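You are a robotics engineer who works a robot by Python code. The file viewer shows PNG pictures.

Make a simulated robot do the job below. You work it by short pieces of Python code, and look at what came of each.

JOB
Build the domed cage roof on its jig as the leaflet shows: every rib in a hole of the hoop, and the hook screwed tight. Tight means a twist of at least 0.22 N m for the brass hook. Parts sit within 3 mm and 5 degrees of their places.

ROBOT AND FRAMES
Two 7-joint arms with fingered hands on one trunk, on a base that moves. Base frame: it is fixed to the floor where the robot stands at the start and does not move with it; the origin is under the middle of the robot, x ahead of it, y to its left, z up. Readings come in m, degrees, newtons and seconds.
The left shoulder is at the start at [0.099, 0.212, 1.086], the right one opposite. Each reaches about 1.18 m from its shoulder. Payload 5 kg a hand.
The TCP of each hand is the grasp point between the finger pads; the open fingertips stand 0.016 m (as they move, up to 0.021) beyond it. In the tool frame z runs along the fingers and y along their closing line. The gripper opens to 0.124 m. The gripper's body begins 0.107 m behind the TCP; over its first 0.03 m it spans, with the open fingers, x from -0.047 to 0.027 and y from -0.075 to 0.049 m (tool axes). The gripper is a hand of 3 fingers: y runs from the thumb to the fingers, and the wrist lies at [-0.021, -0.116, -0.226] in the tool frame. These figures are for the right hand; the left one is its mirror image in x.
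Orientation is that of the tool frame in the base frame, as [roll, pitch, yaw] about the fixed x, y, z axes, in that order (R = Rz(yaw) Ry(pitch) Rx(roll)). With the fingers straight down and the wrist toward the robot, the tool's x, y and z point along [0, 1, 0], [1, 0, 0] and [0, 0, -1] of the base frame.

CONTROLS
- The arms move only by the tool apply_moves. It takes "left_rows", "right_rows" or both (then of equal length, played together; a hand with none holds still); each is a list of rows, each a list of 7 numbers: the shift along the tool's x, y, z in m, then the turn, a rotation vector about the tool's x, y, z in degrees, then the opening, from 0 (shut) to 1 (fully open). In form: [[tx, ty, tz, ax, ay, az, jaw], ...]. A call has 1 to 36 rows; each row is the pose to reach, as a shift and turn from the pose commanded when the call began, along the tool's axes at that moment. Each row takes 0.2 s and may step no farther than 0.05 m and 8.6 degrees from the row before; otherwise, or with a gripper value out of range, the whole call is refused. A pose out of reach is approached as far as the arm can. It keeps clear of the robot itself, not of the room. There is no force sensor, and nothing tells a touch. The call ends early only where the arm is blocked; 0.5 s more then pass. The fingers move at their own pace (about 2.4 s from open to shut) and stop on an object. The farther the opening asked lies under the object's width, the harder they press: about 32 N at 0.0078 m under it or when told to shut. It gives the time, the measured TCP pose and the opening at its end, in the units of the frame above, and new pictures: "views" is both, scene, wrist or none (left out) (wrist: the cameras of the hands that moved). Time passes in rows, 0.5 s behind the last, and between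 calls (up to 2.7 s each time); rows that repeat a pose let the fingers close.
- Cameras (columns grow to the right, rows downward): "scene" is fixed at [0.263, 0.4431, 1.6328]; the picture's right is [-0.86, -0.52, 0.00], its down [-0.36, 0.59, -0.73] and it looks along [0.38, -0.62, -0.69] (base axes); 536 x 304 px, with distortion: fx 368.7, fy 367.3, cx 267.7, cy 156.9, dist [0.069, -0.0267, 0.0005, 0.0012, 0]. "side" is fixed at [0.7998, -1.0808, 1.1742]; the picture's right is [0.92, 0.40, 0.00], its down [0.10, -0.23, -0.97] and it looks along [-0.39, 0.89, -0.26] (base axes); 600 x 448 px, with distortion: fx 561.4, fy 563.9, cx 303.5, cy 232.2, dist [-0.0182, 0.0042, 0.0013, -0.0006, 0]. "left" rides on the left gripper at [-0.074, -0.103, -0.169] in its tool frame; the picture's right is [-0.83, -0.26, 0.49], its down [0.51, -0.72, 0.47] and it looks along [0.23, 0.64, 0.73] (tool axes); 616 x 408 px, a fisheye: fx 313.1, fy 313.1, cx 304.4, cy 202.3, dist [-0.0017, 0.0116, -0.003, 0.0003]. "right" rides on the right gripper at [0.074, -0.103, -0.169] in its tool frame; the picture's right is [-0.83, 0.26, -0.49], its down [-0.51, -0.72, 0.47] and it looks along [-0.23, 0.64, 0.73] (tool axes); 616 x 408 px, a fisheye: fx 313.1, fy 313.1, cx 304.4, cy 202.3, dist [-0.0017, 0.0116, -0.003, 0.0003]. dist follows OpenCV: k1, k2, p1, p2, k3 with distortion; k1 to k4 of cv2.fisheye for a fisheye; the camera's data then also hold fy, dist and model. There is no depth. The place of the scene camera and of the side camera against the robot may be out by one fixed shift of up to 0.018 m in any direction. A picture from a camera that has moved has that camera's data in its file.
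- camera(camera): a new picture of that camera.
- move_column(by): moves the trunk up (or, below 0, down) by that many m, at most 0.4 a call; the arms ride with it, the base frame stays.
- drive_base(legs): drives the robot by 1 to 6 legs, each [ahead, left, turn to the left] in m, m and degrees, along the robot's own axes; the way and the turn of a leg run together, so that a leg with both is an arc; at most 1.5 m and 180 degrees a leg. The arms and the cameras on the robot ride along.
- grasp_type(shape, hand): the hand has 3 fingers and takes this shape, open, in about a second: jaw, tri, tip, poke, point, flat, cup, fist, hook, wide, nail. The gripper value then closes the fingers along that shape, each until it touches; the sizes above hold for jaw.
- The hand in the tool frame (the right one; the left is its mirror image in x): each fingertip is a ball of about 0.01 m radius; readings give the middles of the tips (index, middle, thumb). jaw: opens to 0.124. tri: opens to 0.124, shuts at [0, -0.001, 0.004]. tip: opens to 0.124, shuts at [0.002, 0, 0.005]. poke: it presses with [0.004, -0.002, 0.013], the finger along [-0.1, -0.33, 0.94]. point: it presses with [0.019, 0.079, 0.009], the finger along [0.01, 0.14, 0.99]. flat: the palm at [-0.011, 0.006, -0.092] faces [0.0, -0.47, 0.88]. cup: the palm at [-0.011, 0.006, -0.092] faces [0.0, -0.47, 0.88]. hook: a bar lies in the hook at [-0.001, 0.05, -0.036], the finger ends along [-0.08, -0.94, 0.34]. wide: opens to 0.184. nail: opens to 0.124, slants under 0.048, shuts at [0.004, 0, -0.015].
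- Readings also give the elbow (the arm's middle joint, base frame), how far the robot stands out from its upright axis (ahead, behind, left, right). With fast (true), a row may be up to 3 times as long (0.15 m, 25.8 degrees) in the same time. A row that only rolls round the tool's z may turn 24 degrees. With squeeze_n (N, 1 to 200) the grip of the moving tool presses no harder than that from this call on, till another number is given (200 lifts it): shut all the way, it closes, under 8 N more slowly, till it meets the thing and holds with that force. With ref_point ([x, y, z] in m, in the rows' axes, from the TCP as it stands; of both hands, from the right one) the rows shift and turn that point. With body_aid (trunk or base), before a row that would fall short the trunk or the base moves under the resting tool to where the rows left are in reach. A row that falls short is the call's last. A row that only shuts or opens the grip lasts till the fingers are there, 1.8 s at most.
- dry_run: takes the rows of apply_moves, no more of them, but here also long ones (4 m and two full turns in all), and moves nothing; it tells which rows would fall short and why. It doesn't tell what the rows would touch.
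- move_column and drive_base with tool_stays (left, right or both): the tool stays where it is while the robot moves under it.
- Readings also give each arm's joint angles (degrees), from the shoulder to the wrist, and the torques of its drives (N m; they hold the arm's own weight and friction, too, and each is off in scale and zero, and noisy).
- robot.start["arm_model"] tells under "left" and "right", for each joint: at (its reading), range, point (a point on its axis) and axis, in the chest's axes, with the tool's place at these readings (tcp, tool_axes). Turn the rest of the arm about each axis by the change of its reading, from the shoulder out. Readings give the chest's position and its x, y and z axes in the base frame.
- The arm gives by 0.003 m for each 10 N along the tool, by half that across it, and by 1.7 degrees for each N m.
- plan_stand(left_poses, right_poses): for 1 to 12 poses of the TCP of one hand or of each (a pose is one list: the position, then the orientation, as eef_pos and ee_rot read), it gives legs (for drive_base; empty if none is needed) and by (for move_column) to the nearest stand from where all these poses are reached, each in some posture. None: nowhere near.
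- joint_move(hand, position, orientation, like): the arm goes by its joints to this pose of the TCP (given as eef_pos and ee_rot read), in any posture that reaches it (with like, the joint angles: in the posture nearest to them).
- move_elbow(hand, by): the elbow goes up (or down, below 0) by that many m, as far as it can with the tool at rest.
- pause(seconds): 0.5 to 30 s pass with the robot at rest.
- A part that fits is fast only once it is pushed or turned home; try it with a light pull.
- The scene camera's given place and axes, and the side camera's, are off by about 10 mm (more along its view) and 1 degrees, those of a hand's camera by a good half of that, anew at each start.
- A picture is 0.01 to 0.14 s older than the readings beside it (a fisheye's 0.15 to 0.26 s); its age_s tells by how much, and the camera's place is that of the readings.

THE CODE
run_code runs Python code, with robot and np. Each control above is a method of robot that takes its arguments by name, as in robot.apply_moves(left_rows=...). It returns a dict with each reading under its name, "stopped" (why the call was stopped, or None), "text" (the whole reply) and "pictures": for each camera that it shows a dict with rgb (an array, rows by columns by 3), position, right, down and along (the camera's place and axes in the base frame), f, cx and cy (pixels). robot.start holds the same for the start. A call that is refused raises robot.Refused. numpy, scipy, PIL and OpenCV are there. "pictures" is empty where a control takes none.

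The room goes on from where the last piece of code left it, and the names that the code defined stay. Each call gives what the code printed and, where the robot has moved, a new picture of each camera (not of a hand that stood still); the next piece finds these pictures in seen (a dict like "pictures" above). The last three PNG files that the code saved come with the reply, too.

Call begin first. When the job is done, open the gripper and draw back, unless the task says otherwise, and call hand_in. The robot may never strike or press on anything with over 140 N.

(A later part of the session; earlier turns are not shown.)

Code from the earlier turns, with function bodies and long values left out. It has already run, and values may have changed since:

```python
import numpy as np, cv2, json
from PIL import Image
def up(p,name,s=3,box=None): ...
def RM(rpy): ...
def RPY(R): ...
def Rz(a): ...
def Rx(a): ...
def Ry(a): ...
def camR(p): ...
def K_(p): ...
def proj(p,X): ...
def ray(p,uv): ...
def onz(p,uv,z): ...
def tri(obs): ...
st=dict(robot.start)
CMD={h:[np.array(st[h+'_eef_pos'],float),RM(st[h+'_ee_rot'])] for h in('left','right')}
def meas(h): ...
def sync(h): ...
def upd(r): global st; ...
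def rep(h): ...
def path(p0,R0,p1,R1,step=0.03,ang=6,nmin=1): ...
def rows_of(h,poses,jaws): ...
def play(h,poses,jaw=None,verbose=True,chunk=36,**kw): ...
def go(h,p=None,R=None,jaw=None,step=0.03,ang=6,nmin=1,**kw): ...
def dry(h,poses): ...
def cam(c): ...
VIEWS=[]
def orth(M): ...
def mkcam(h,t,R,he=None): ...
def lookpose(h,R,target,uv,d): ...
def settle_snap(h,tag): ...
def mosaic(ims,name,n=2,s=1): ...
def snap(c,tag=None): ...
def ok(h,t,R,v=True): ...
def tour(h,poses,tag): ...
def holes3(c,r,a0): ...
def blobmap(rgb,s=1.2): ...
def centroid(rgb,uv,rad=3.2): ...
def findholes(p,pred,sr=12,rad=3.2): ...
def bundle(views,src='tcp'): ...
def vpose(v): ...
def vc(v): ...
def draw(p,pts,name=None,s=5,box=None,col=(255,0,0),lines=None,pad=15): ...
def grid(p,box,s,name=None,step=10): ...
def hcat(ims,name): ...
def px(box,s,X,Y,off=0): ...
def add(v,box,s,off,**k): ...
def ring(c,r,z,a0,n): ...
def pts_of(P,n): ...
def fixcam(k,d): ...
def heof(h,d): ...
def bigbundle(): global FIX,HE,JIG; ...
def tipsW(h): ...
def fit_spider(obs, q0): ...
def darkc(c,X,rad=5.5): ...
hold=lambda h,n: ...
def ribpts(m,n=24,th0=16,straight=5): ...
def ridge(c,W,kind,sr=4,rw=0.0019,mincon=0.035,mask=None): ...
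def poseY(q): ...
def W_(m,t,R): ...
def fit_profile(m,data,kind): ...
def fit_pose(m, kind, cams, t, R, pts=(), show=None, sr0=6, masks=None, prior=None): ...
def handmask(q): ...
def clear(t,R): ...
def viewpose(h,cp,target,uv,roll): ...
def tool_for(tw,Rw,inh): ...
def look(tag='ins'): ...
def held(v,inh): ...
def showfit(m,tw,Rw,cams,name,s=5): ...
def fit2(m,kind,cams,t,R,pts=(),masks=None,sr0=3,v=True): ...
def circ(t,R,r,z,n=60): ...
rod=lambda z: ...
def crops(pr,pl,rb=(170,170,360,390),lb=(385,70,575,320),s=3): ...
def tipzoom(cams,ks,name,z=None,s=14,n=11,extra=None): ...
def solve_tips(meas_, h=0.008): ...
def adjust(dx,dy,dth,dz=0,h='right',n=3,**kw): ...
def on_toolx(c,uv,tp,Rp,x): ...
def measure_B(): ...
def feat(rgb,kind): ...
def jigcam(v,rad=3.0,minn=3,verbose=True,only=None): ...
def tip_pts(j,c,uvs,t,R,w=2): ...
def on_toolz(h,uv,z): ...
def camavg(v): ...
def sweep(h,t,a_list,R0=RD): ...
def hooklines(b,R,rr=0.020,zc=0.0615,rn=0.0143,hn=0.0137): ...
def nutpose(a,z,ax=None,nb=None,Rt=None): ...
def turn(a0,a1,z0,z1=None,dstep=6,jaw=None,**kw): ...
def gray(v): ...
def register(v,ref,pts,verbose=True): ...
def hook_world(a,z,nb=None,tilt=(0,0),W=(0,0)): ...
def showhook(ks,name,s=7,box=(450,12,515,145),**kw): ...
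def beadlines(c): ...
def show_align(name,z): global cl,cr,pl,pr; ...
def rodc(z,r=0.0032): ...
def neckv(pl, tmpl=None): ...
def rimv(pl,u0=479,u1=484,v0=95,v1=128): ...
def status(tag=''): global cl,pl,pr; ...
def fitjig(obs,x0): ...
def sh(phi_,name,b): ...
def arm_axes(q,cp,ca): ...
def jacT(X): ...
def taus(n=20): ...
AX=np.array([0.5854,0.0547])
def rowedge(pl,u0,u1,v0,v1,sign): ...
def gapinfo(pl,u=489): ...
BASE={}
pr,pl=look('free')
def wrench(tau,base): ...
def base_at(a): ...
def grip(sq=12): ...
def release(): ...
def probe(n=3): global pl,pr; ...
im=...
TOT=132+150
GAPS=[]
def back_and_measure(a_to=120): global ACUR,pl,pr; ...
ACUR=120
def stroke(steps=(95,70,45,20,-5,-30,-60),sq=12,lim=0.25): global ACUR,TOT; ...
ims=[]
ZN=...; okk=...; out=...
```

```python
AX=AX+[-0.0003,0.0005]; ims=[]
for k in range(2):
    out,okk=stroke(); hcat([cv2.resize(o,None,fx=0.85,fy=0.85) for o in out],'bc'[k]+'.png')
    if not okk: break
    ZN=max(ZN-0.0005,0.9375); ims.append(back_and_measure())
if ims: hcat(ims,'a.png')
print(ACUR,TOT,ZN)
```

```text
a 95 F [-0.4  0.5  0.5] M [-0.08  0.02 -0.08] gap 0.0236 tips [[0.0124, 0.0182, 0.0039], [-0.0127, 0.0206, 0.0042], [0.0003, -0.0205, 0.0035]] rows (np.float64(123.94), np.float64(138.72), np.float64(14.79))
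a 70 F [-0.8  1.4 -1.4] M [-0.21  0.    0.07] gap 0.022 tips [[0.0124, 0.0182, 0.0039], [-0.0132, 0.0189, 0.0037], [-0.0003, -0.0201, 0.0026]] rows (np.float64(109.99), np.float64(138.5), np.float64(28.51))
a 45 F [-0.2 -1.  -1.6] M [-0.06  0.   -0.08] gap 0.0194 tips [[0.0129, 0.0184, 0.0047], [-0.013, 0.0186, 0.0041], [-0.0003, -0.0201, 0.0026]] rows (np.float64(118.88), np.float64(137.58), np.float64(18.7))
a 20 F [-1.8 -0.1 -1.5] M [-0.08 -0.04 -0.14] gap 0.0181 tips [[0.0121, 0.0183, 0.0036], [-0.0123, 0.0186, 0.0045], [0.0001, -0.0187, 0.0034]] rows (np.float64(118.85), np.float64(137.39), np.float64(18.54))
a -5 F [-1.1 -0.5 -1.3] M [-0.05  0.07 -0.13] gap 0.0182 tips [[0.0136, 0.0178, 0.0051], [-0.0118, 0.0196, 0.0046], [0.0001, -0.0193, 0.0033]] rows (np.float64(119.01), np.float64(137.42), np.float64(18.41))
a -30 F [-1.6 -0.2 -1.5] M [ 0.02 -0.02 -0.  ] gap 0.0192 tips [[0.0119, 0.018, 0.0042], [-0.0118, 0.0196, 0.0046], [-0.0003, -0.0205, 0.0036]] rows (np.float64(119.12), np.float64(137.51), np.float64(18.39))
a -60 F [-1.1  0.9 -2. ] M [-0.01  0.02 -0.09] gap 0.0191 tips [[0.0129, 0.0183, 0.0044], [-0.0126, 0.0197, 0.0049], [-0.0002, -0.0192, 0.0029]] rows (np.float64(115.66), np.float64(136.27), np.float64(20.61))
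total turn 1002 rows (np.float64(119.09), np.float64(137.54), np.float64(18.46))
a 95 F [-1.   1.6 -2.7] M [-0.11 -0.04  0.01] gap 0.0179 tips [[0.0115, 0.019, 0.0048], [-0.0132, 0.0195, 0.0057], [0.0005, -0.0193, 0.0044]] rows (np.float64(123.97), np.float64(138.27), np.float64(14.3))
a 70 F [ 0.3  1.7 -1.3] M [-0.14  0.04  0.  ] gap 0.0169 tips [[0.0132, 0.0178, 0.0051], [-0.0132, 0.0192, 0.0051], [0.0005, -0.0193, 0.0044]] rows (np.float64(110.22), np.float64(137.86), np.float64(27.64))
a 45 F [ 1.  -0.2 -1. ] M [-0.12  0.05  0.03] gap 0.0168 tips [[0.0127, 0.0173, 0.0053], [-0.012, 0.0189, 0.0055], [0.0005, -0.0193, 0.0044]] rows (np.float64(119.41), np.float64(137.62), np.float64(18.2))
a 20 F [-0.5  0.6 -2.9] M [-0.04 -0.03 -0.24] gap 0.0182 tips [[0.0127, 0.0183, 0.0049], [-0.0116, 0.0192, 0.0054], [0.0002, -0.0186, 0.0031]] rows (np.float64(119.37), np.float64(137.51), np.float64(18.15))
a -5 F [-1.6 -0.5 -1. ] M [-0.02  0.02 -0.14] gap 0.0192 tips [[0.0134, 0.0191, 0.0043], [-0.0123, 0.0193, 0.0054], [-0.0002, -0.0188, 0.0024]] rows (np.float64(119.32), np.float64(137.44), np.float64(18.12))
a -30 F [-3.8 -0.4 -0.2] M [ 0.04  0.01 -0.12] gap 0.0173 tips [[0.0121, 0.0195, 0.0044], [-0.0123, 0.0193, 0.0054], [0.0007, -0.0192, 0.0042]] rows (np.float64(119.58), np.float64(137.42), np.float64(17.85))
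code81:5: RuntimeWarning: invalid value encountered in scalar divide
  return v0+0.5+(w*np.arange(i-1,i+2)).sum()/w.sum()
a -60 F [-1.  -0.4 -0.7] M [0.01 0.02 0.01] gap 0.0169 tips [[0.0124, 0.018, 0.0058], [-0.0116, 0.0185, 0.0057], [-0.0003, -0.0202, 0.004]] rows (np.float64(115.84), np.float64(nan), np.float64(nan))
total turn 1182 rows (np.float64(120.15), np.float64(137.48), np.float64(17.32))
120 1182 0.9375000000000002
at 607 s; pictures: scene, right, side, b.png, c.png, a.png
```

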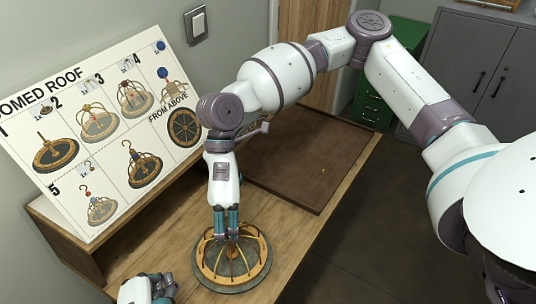

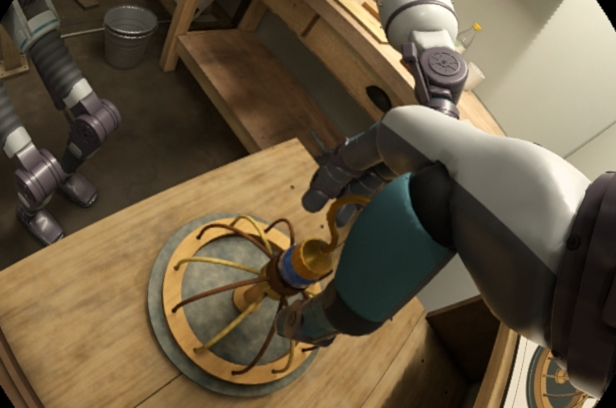

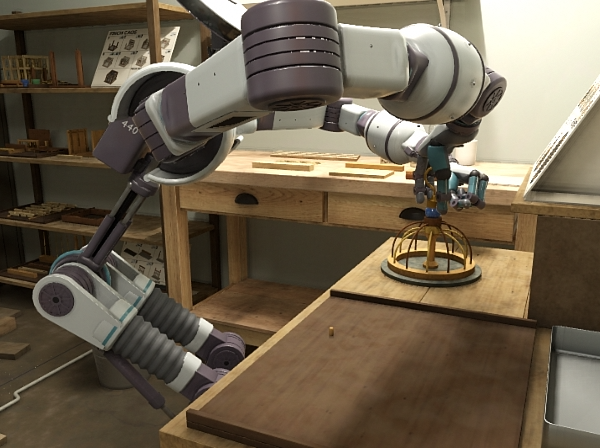

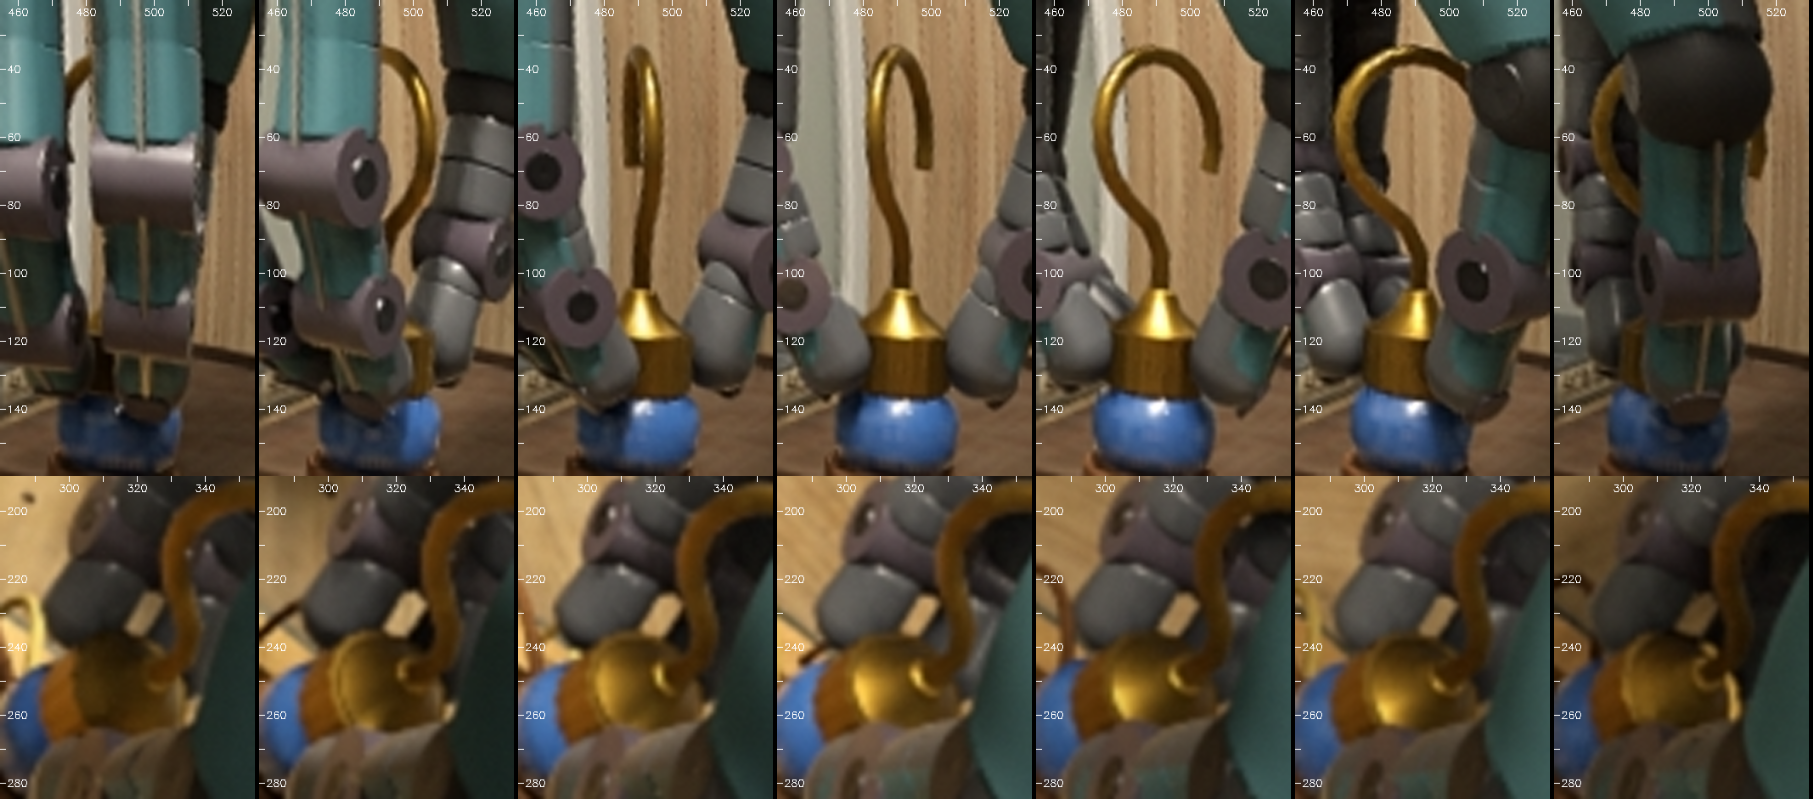

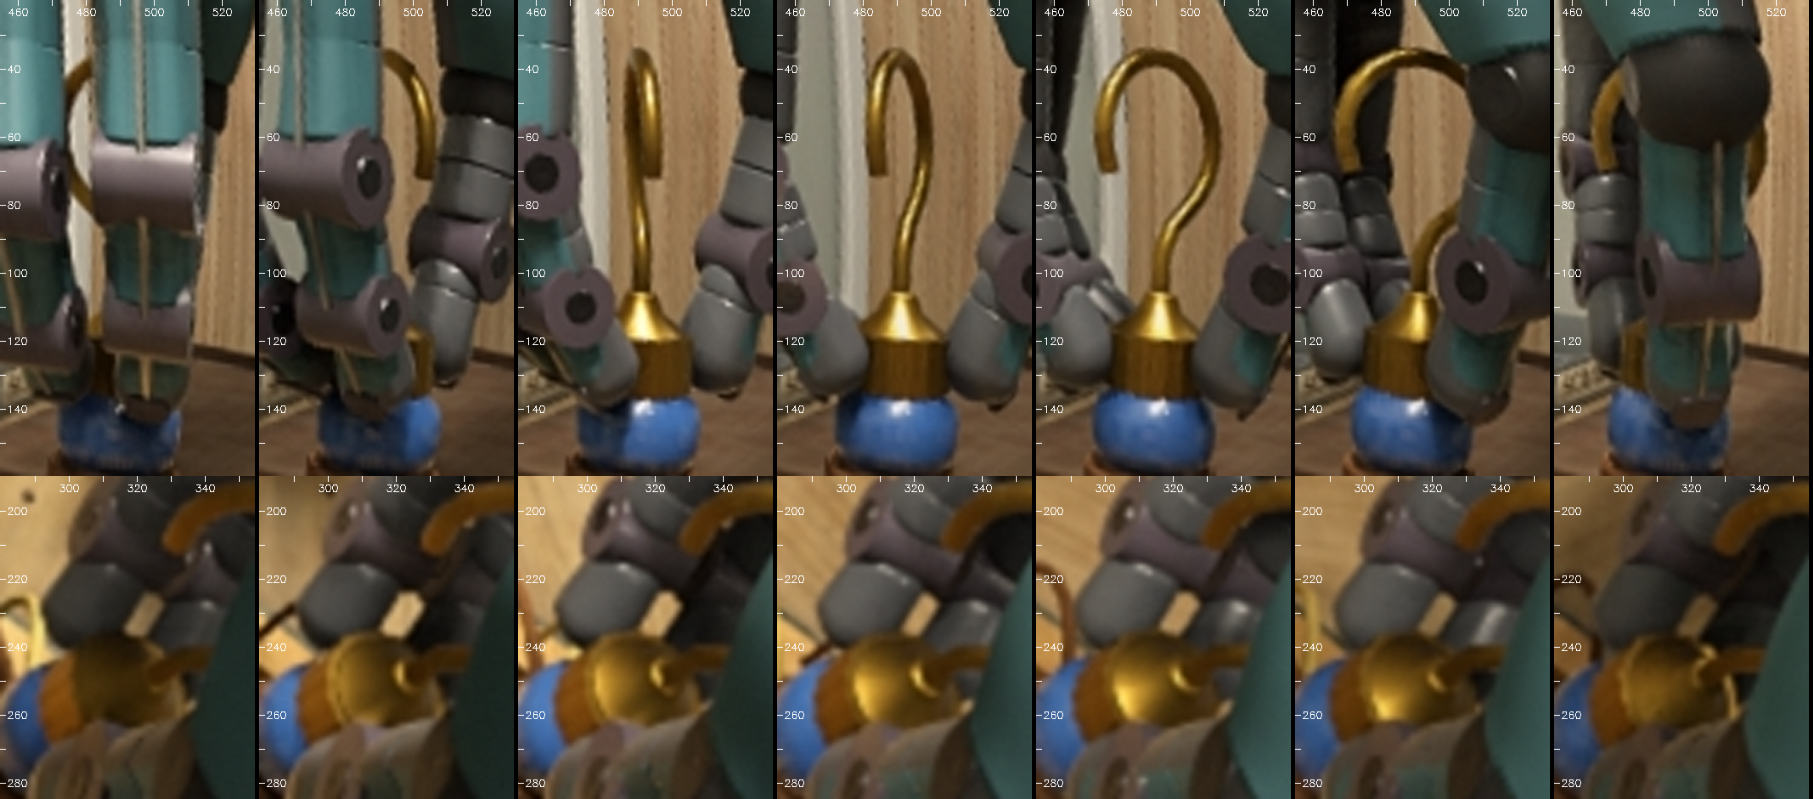

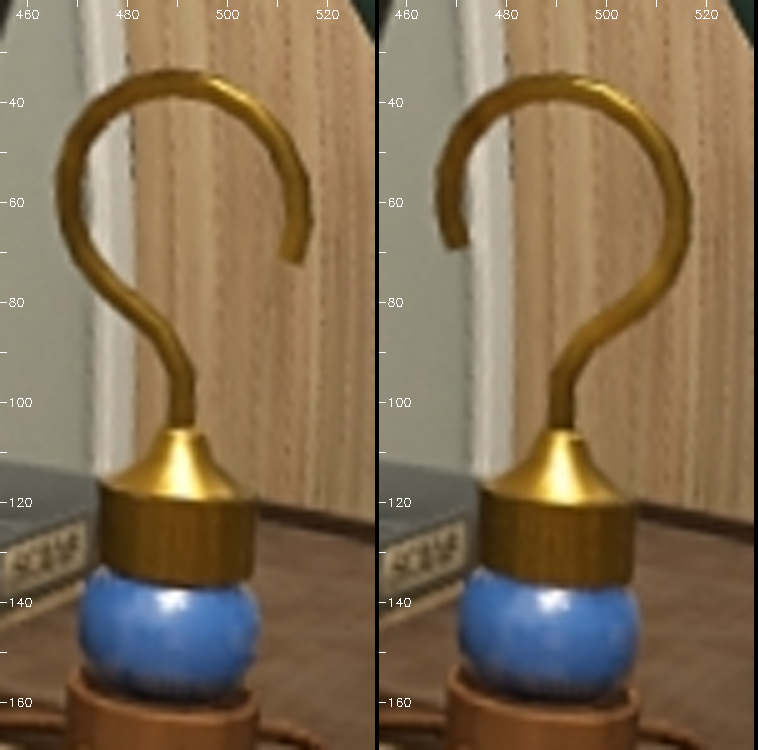

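```python
ims,okk=stroke(steps=(100,80,60,40,20,0,-20,-40,-60),sq=12,lim=0.25)
hcat(ims,'stroke.png'); print(okk,ACUR,TOT)
```

```text
a 100 F [ 0.8  0.1 -0.3] M [-0.13 -0.11 -0.08] gap 0.0157 tips [[0.0118, 0.0176, 0.0056], [-0.0131, 0.0186, 0.0045], [0.0, -0.02, 0.0043]] rows (np.float64(120.18), np.float64(137.36), np.float64(17.18))
a 80 F [0.5 0.2 0. ] M [-0.07  0.01  0.04] gap 0.017 tips [[0.0118, 0.0167, 0.0054], [-0.0135, 0.0199, 0.0053], [0.0003, -0.0198, 0.0033]] rows (np.float64(124.5), np.float64(137.86), np.float64(13.36))
a 60 F [ 0.1 -1.8  0.4] M [-0.07  0.06 -0.01] gap 0.0166 tips [[0.0131, 0.0166, 0.0048], [-0.0117, 0.0187, 0.0052], [-0.0003, -0.0205, 0.0044]] rows (np.float64(123.93), np.float64(139.24), np.float64(15.31))
a 40 F [-1.2 -0.5 -2.2] M [-0.13 -0.02 -0.11] gap 0.0167 tips [[0.0126, 0.0171, 0.0052], [-0.0117, 0.0187, 0.0052], [0.0003, -0.0188, 0.0031]] rows (np.float64(120.21), np.float64(137.5), np.float64(17.29))
a 20 F [-2.1 -2.8 -0.7] M [-0.09 -0.07 -0.06] gap 0.0166 tips [[0.0126, 0.0171, 0.0052], [-0.0118, 0.0198, 0.0058], [0.0003, -0.0188, 0.0031]] rows (np.float64(120.22), np.float64(137.37), np.float64(17.15))
a 0 F [-3.3 -2.2  0.5] M [-0.02 -0.04 -0.15] gap 0.0165 tips [[0.0126, 0.0171, 0.0052], [-0.0118, 0.0198, 0.0058], [0.0003, -0.0188, 0.0031]] rows (np.float64(120.21), np.float64(137.31), np.float64(17.09))
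a -20 F [-2.9 -2.6 -0.8] M [ 0.03  0.06 -0.01] gap 0.0172 tips [[0.0129, 0.0173, 0.005], [-0.0125, 0.0192, 0.0048], [0.0011, -0.0197, 0.0035]] rows (np.float64(120.25), np.float64(137.44), np.float64(17.18))
a -40 F [-3.4 -0.9 -0.6] M [-0.06  0.06 -0.04] gap 0.017 tips [[0.0115, 0.0168, 0.0045], [-0.0118, 0.0191, 0.0052], [-0.0006, -0.0181, 0.0029]] rows (np.float64(120.27), np.float64(137.53), np.float64(17.26))
a -60 F [-3.5 -0.9 -1. ] M [-0.13  0.09 -0.09] gap 0.0173 tips [[0.0115, 0.0168, 0.0045], [-0.0118, 0.0191, 0.0052], [0.0002, -0.0195, 0.003]] rows (np.float64(116.81), np.float64(136.47), np.float64(19.65))
True -60 1362
at 643 s; pictures: scene, right, side
```

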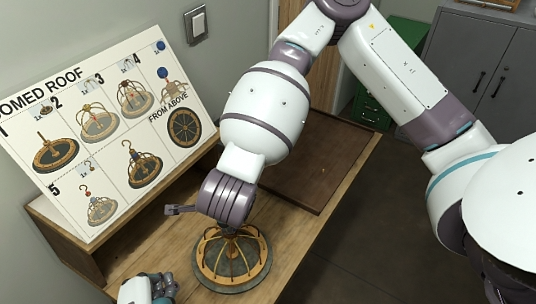

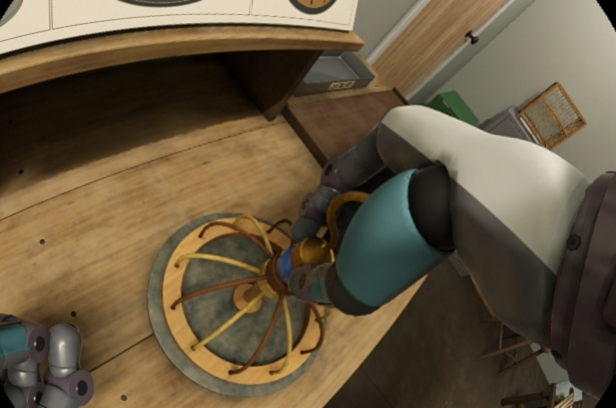

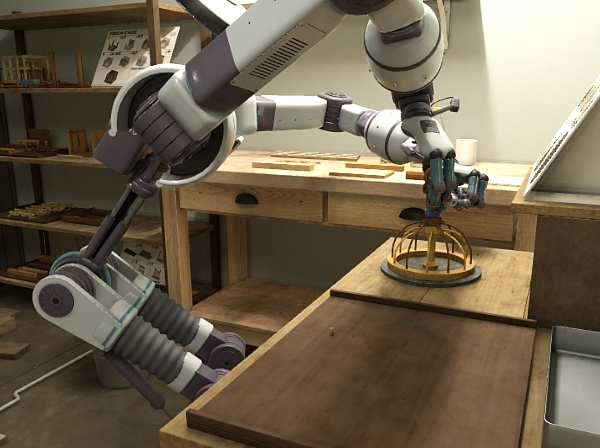

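View /workdir/runs/start0/stroke.png

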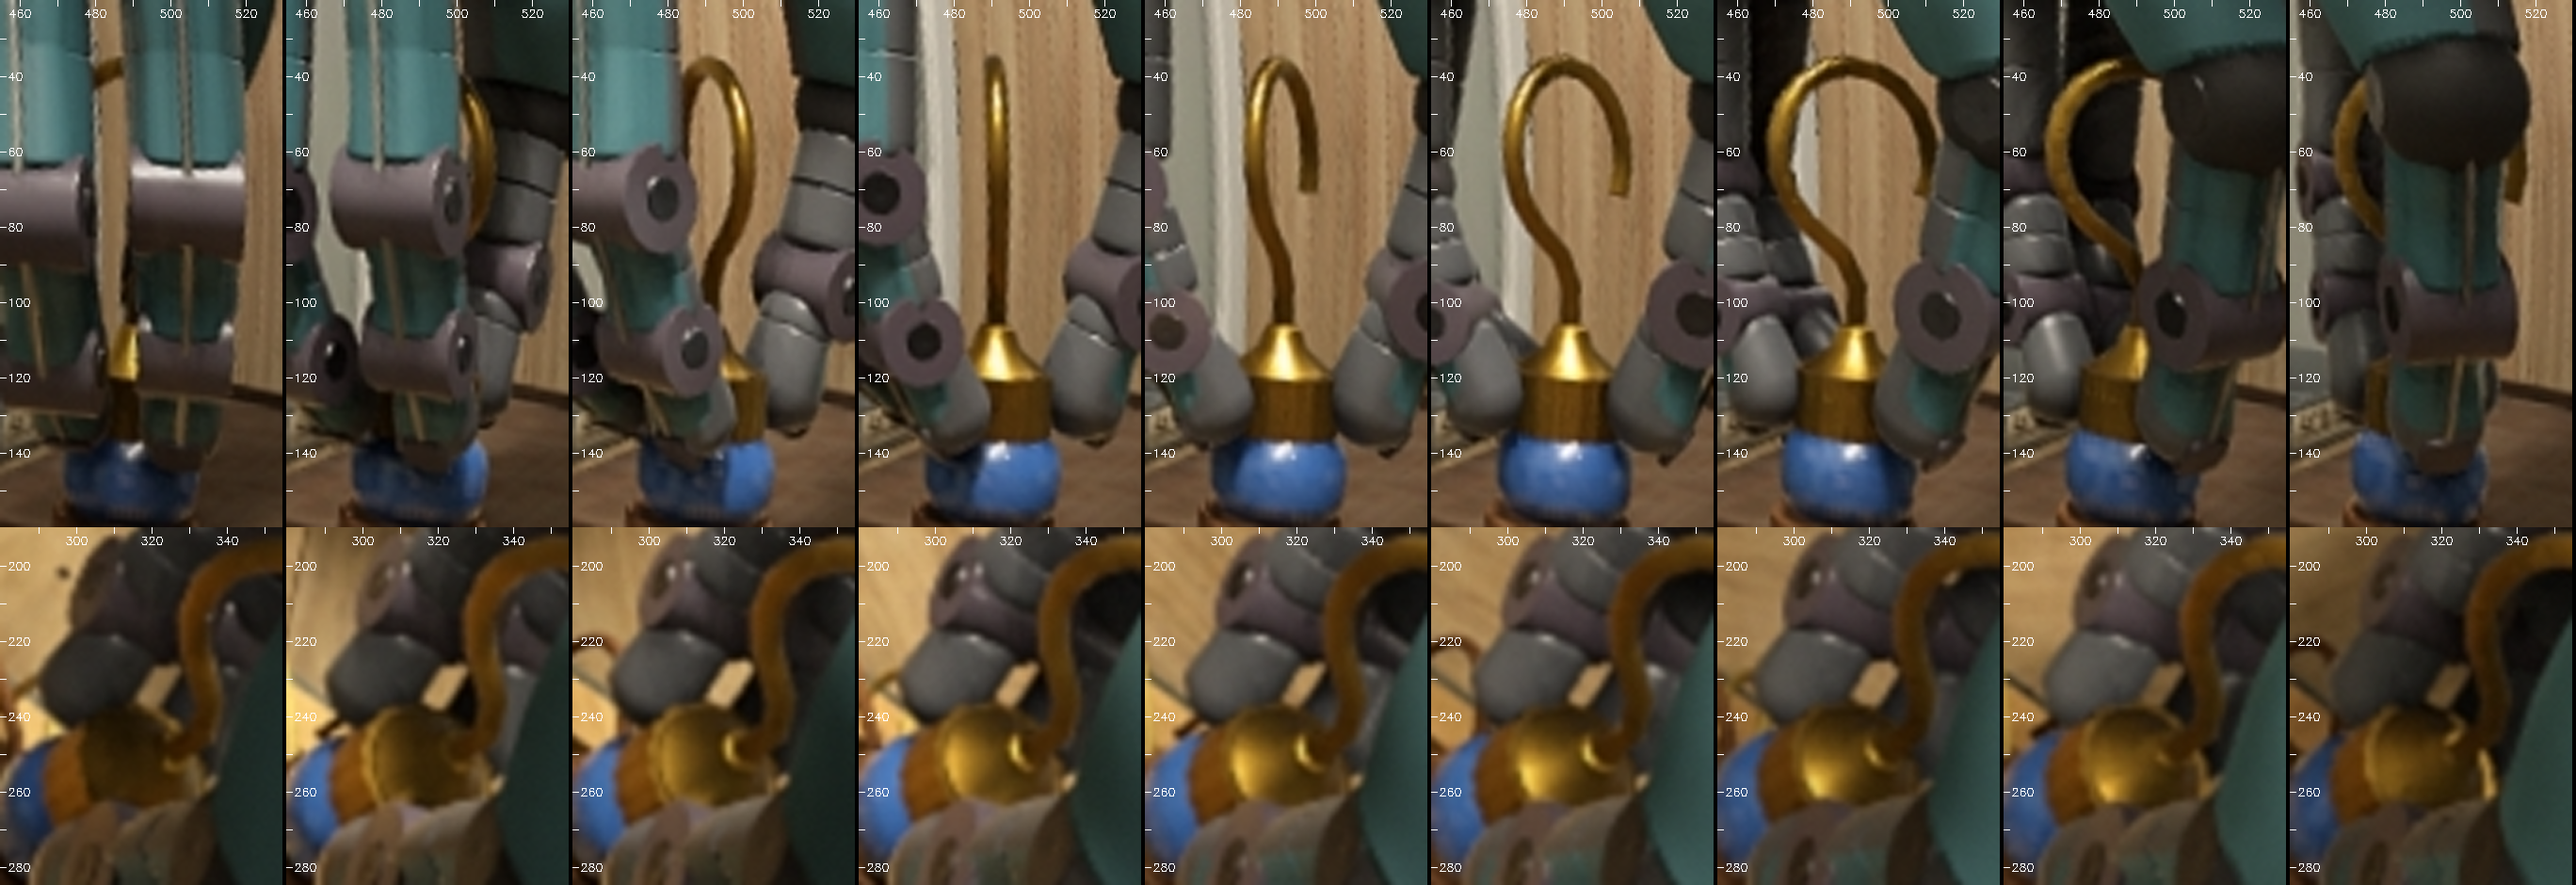

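```python
L=[v for v in VIEWS if v['cam']=='left'][-10:]
print([v['tag'] for v in L])
ims=[grid(v,(380,100,600,330),2.5) for v in (L[0],L[2],L[4],L[5],L[7],L[9])]
Image.fromarray(np.vstack([np.hstack(ims[:3]),np.hstack(ims[3:])])).save('jigrot.png')
for g in GAPS: print(g[0],g[1])
```

```text
['free', 'screw', 'screw', 'screw', 'screw', 'screw', 'screw', 'screw', 'screw', 'screw']
282 (np.float64(116.52), np.float64(137.35), np.float64(20.83))
462 (np.float64(116.84), np.float64(137.47), np.float64(20.63))
642 (np.float64(117.84), np.float64(137.37), np.float64(19.53))
822 (np.float64(118.7), np.float64(137.47), np.float64(18.78))
1002 (np.float64(119.09), np.float64(137.54), np.float64(18.46))
1182 (np.float64(120.15), np.float64(137.48), np.float64(17.32))
at 643 s; pictures: jigrot.png
```

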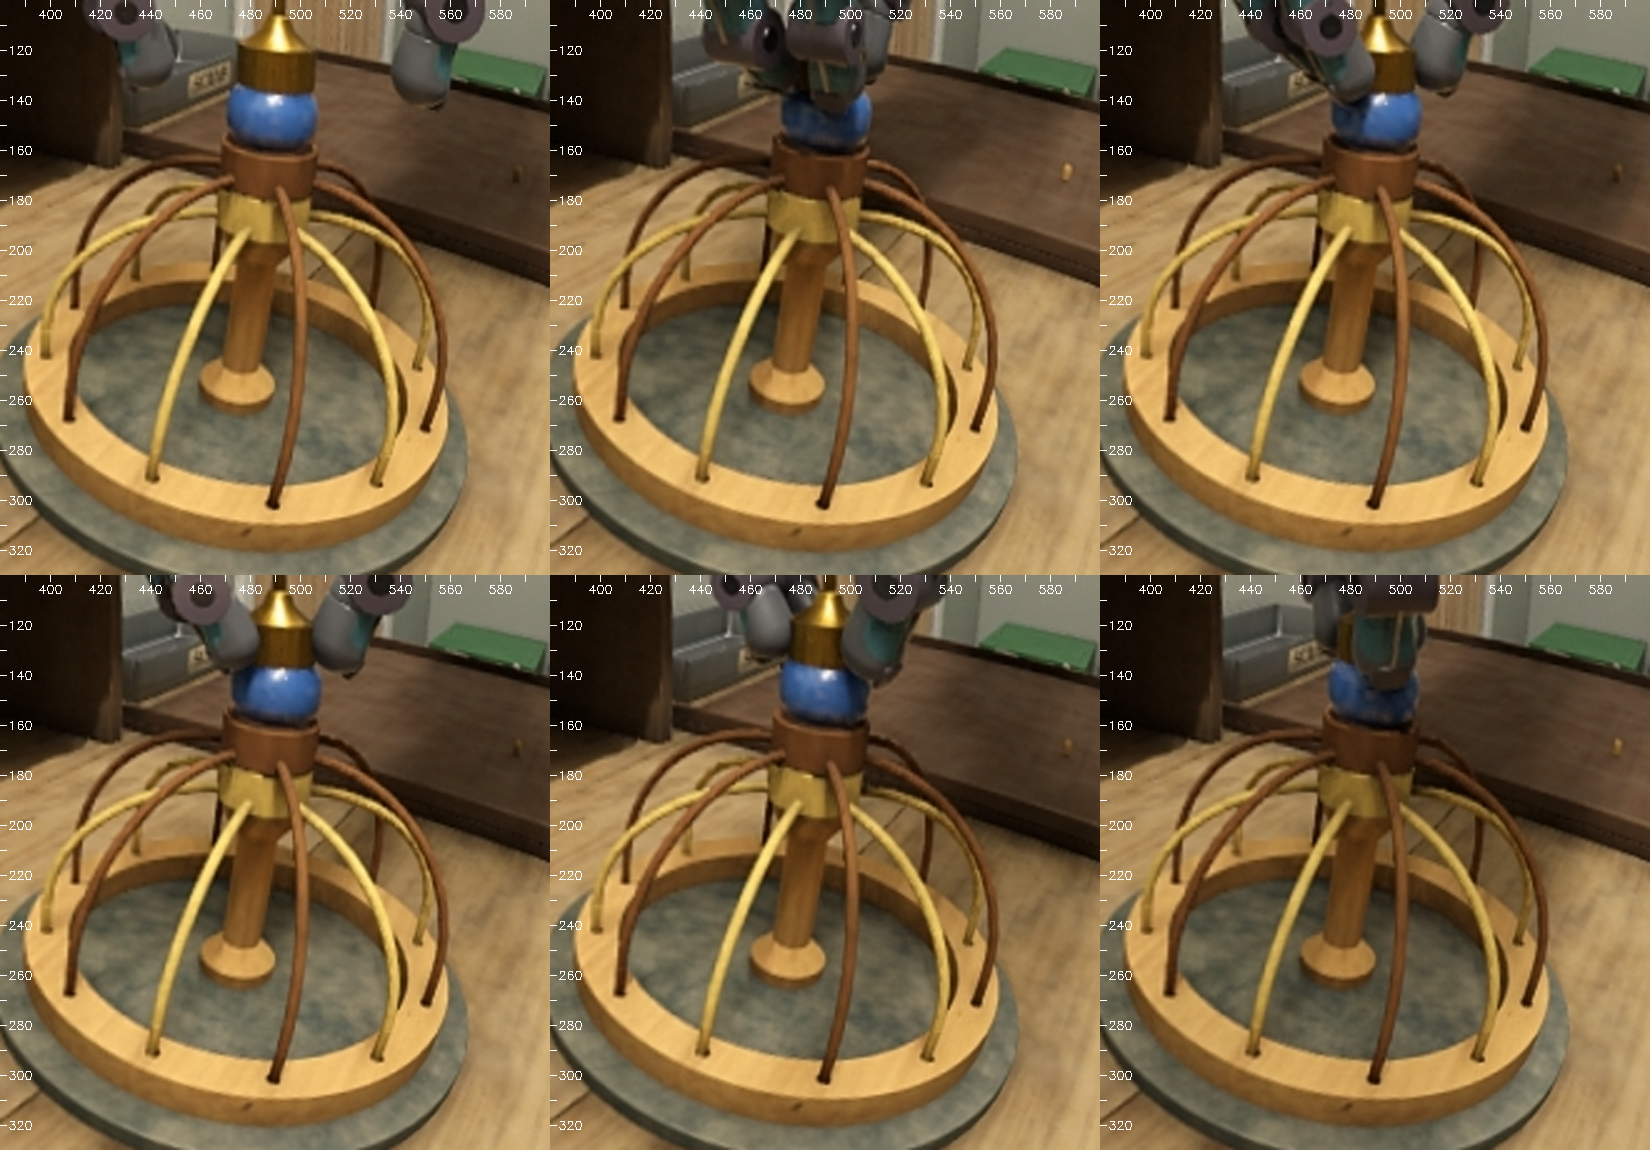

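```python
im0=back_and_measure()
ims,okk=stroke(steps=(100,80,60,40,20,0,-20,-40,-60),sq=12,lim=0.25)
hcat([cv2.resize(i,None,fx=0.7,fy=0.7,interpolation=cv2.INTER_AREA) for i in [im0]+ims],'stroke2.png'); print(okk,ACUR,TOT)
```

```text
total turn 1362 rows (np.float64(121.05), np.float64(137.64), np.float64(16.59))
a 100 F [-0.1  1.3  0.8] M [-0.24 -0.11 -0.08] gap 0.0183 tips [[0.0119, 0.0173, 0.0055], [-0.013, 0.0205, 0.0046], [-0.0004, -0.0206, 0.0032]] rows (np.float64(121.06), np.float64(137.52), np.float64(16.46))
a 80 F [ 2.  -0.3  0.4] M [-0.24  0.05 -0.12] gap 0.0188 tips [[0.0124, 0.0165, 0.0042], [-0.013, 0.0203, 0.0049], [-0.0002, -0.0193, 0.0034]] rows (np.float64(108.5), np.float64(138.18), np.float64(29.68))
a 60 F [ 0.  -0.2  0. ] M [-0.11 -0.05 -0.05] gap 0.0184 tips [[0.0126, 0.0167, 0.0046], [-0.0124, 0.0197, 0.0055], [0.0006, -0.0199, 0.0032]] rows (np.float64(109.1), np.float64(139.3), np.float64(30.2))
a 40 F [-0.2 -2.3 -0.6] M [-0.09 -0.   -0.24] gap 0.0191 tips [[0.0128, 0.0164, 0.0049], [-0.0119, 0.0193, 0.0057], [0.0005, -0.0196, 0.0035]] rows (np.float64(121.13), np.float64(137.76), np.float64(16.64))
a 20 F [ 1.3 -1.6 -1.2] M [-0.06 -0.07 -0.3 ] gap 0.0181 tips [[0.0128, 0.0164, 0.0049], [-0.0119, 0.0193, 0.0057], [0.0011, -0.0198, 0.0024]] rows (np.float64(121.26), np.float64(138.08), np.float64(16.82))
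halt
False 20 1462
at 675 s; pictures: scene, right, side, stroke2.png
```

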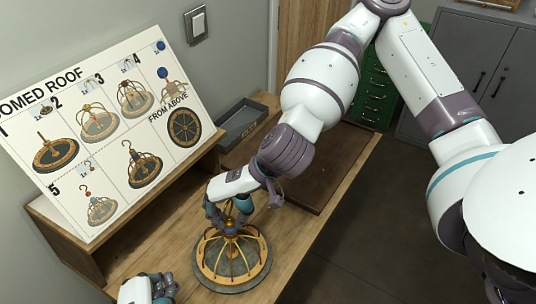

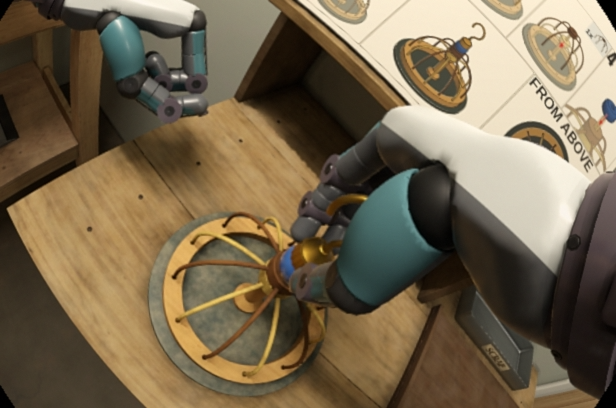

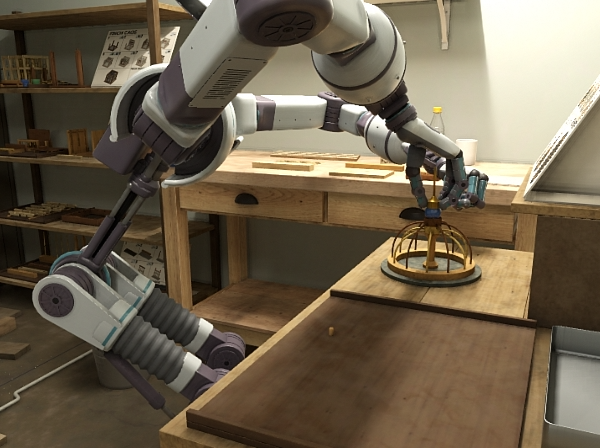

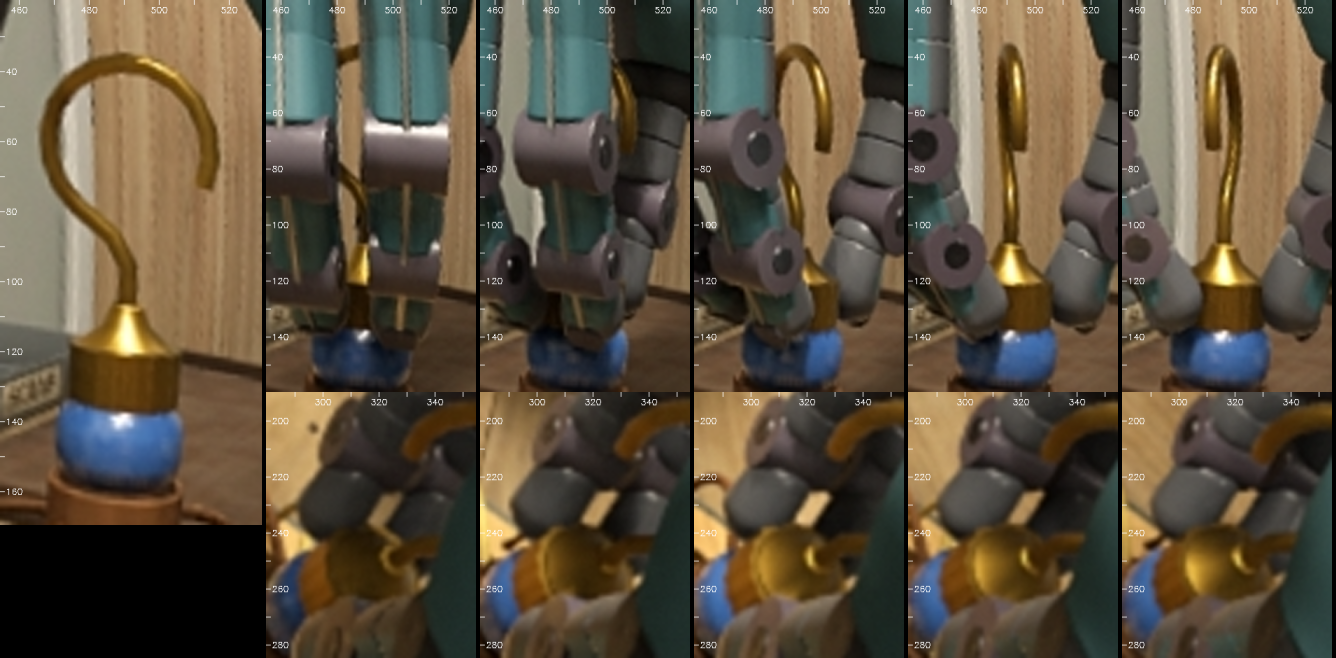

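```python
m,s=taus(30)
print(m.round(3),s.round(3)); print('base',base_at(ACUR).round(3)); print(wrench(m,base_at(ACUR)).round(3))
J=jacT(np.r_[AX,0.947]); print(J.round(3))
print(st['right_ee_rot'],RPY(CMD['right'][1]))
pl=snap('left','tight'); pr=snap('right','tight')
hcat([grid(L[0],(380,20,600,330),3),grid(pl,(380,20,600,330),3)],'cmp.png')
TL=[(ACUR,m)]
```

```text
[27.879 13.334 13.641 -3.983 -1.137 -0.103  0.086] [0.611 0.647 0.641 0.718 0.088 0.109 0.081]
base [28.289 12.789 14.022 -4.13  -1.178  0.046 -0.061]
[ 0.103  0.431 -0.935 -0.06  -0.072 -0.23 ]
[[ 0.143  0.066  0.519  0.417 -0.909  0.   ]
 [-0.116  0.223 -0.013 -0.65  -0.298  0.699]
 [-0.     0.296  0.438  0.701 -0.591  0.4  ]
 [-0.539 -0.009 -0.176 -0.303  0.261  0.917]
 [-0.199 -0.046 -0.102 -0.071  0.953 -0.294]
 [-0.093  0.236  0.022  0.76   0.243  0.603]
 [ 0.002  0.047  0.014  0.567  0.207 -0.797]]
[179.8, 0.0, 110.2] [180.   0. 110.]
at 690 s; pictures: scene, side, cmp.png
```

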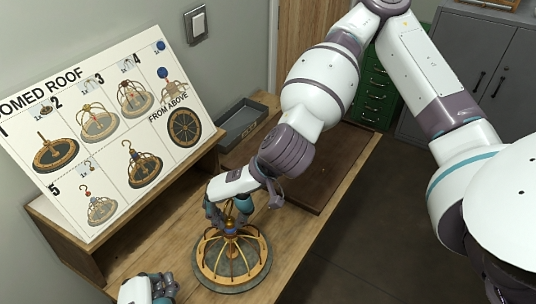

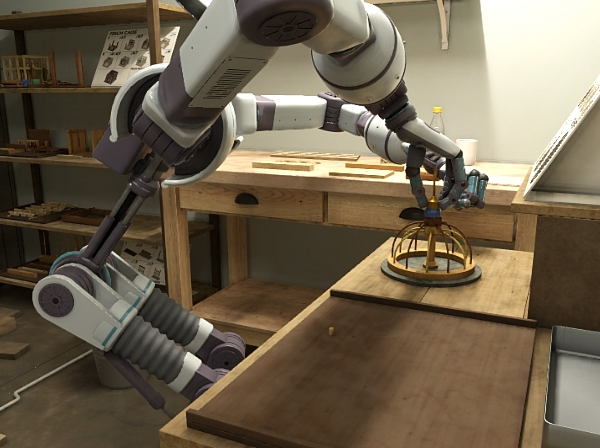

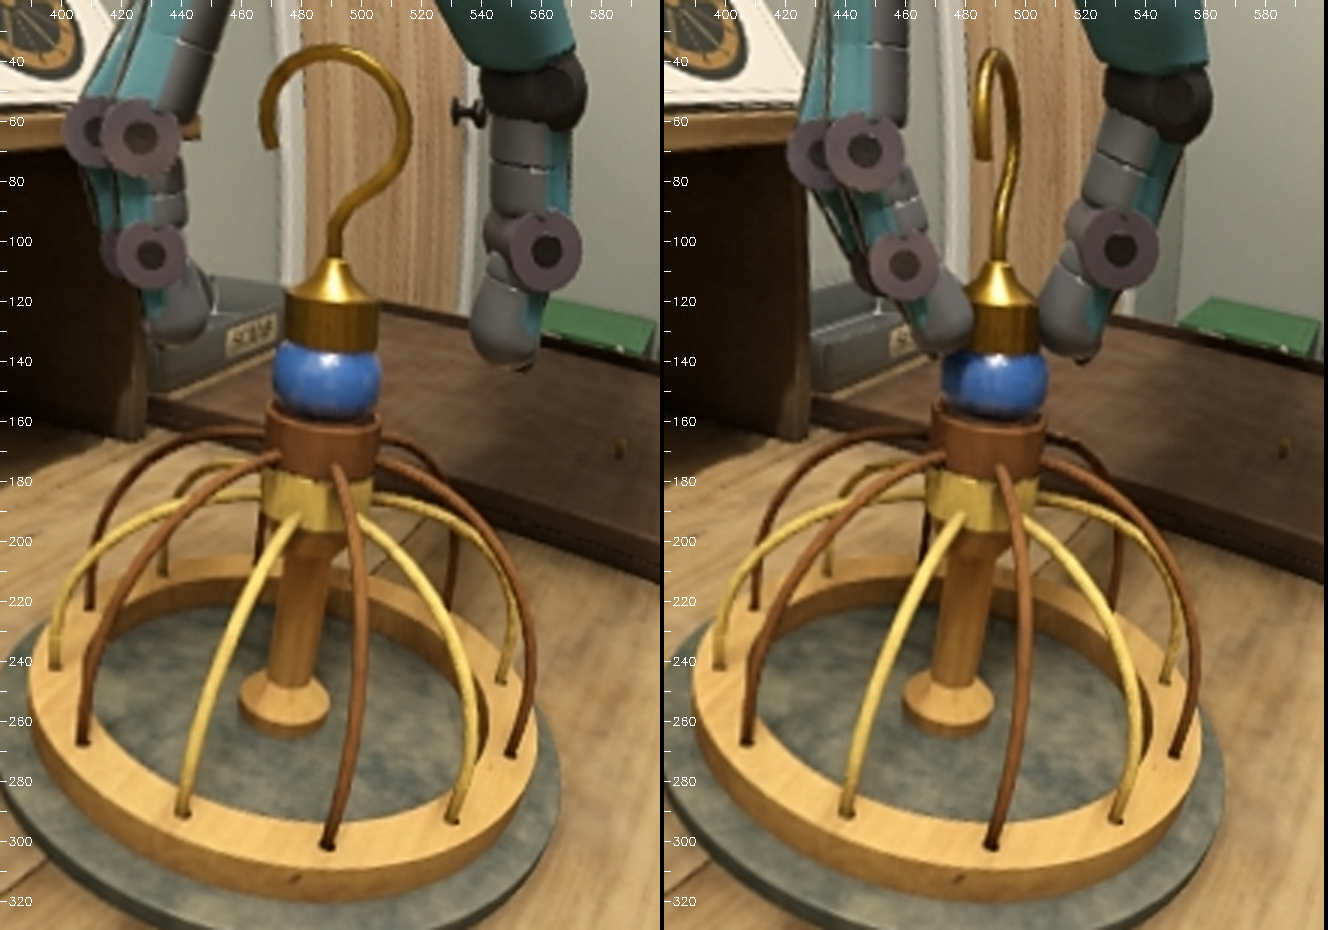

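```python
def tstep(a1,n=16):
    global ACUR,TOT,pl,pr
    turn(ACUR,a1,ZN-0.0003,dstep=2.5,verbose=False); TOT+=ACUR-a1; ACUR=a1
    m,s=taus(n); w=wrench(m,base_at(ACUR)); TL.append((ACUR,m))
    pr,pl=snap('right','tight'),snap('left','tight')
    print('a',ACUR,'tau567',m[4:].round(3),'F',w[:3].round(1),'M',w[3:].round(2),'yaw lag',round(st['right_ee_rot'][2]-RPY(CMD['right'][1])[2],2),'gap',st['right_finger_gap'],st['right_fingertips'])
    return w,np.vstack([grid(pl,(455,20,530,160),4),grid(pr,(280,190,355,285),4),grid(pl,(455,270,530,325),4)])
play('right',hold('right',2),jaw=0.0,squeeze_n=16,verbose=False)
ims=[]
for a1 in (10,0,-10):
    w,im=tstep(a1); ims.append(im)
    if abs(w[5])>0.42 or np.hypot(w[0],w[1])>8: print('halt'); break
hcat(ims,'t1.png')
```

```text
a 10 tau567 [-0.86  -0.396  0.102] F [-0.9 -0.6 -0.5] M [-0.02 -0.01 -0.27] yaw lag 0.3 gap 0.0185 [[0.0128, 0.0164, 0.0049], [-0.0119, 0.0193, 0.0057], [0.0015, -0.0191, 0.0028]]
a 0 tau567 [-1.006 -0.871  0.112] F [ 0.7 -1.2 -1.3] M [-0.01  0.04 -0.31] yaw lag 0.4 gap 0.0187 [[0.0128, 0.0164, 0.0049], [-0.0119, 0.0196, 0.0052], [-0.0005, -0.0207, 0.0027]]
a -10 tau567 [-0.759 -1.456 -0.262] F [ 0.2 -4.  -1.2] M [-0.01  0.04  0.02] yaw lag -0.4 gap 0.0172 [[0.0118, 0.0151, 0.0051], [-0.0121, 0.0202, 0.0057], [0.0007, -0.0183, 0.0032]]
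at 719 s; pictures: scene, right, side, t1.png
```

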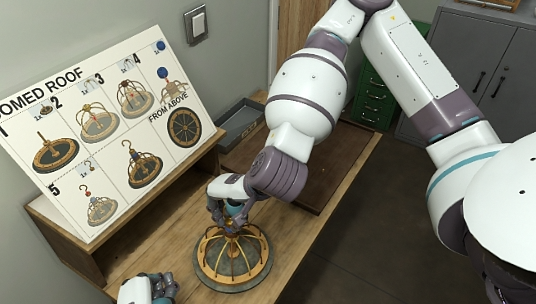

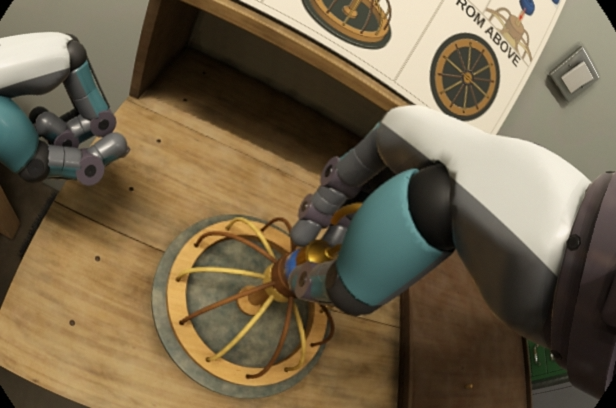

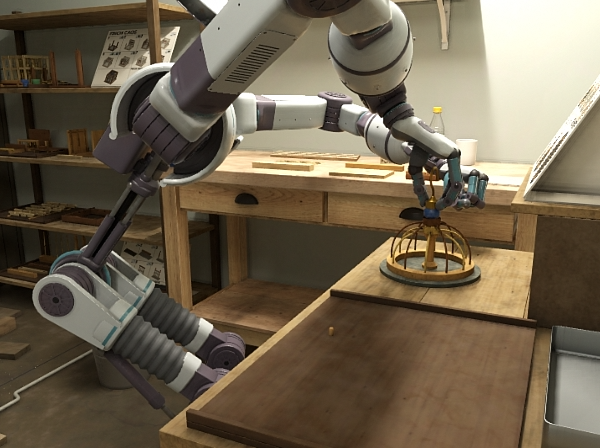

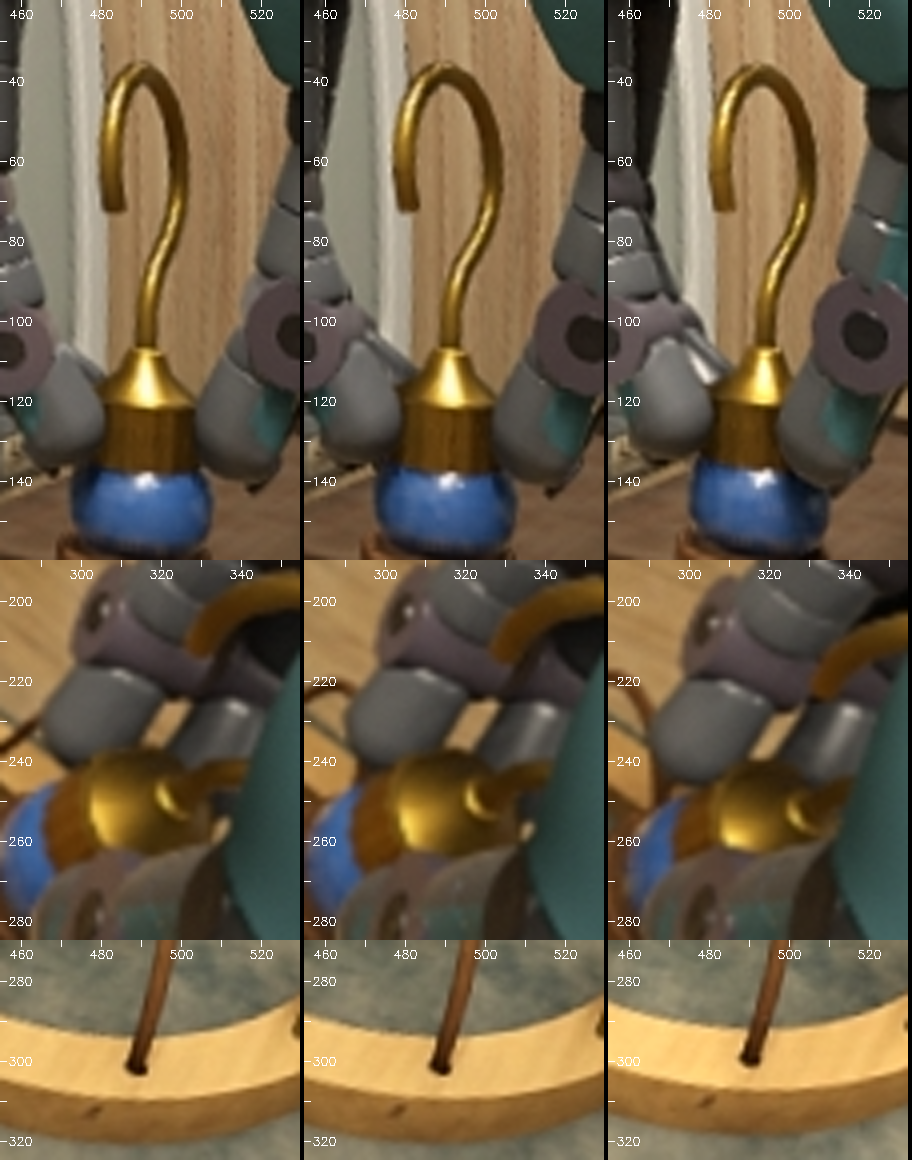

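```python
release()
pr,pl=look('free')
m,s=taus(30); print('free a',ACUR,m.round(3),wrench(m,base_at(ACUR)).round(2),st['right_ee_rot'])
hcat([grid(L[0],(380,20,600,330),3),grid(pl,(380,20,600,330),3)],'cmp.png')
```

```text
free a -10 [30.781  9.807 12.805 -4.257 -1.253 -0.654 -0.047] [ 0.68 -0.26 -0.81  0.01  0.   -0.01] [-180.0, 0.0, 79.9]
at 739 s; pictures: scene, right, side, cmp.png
```

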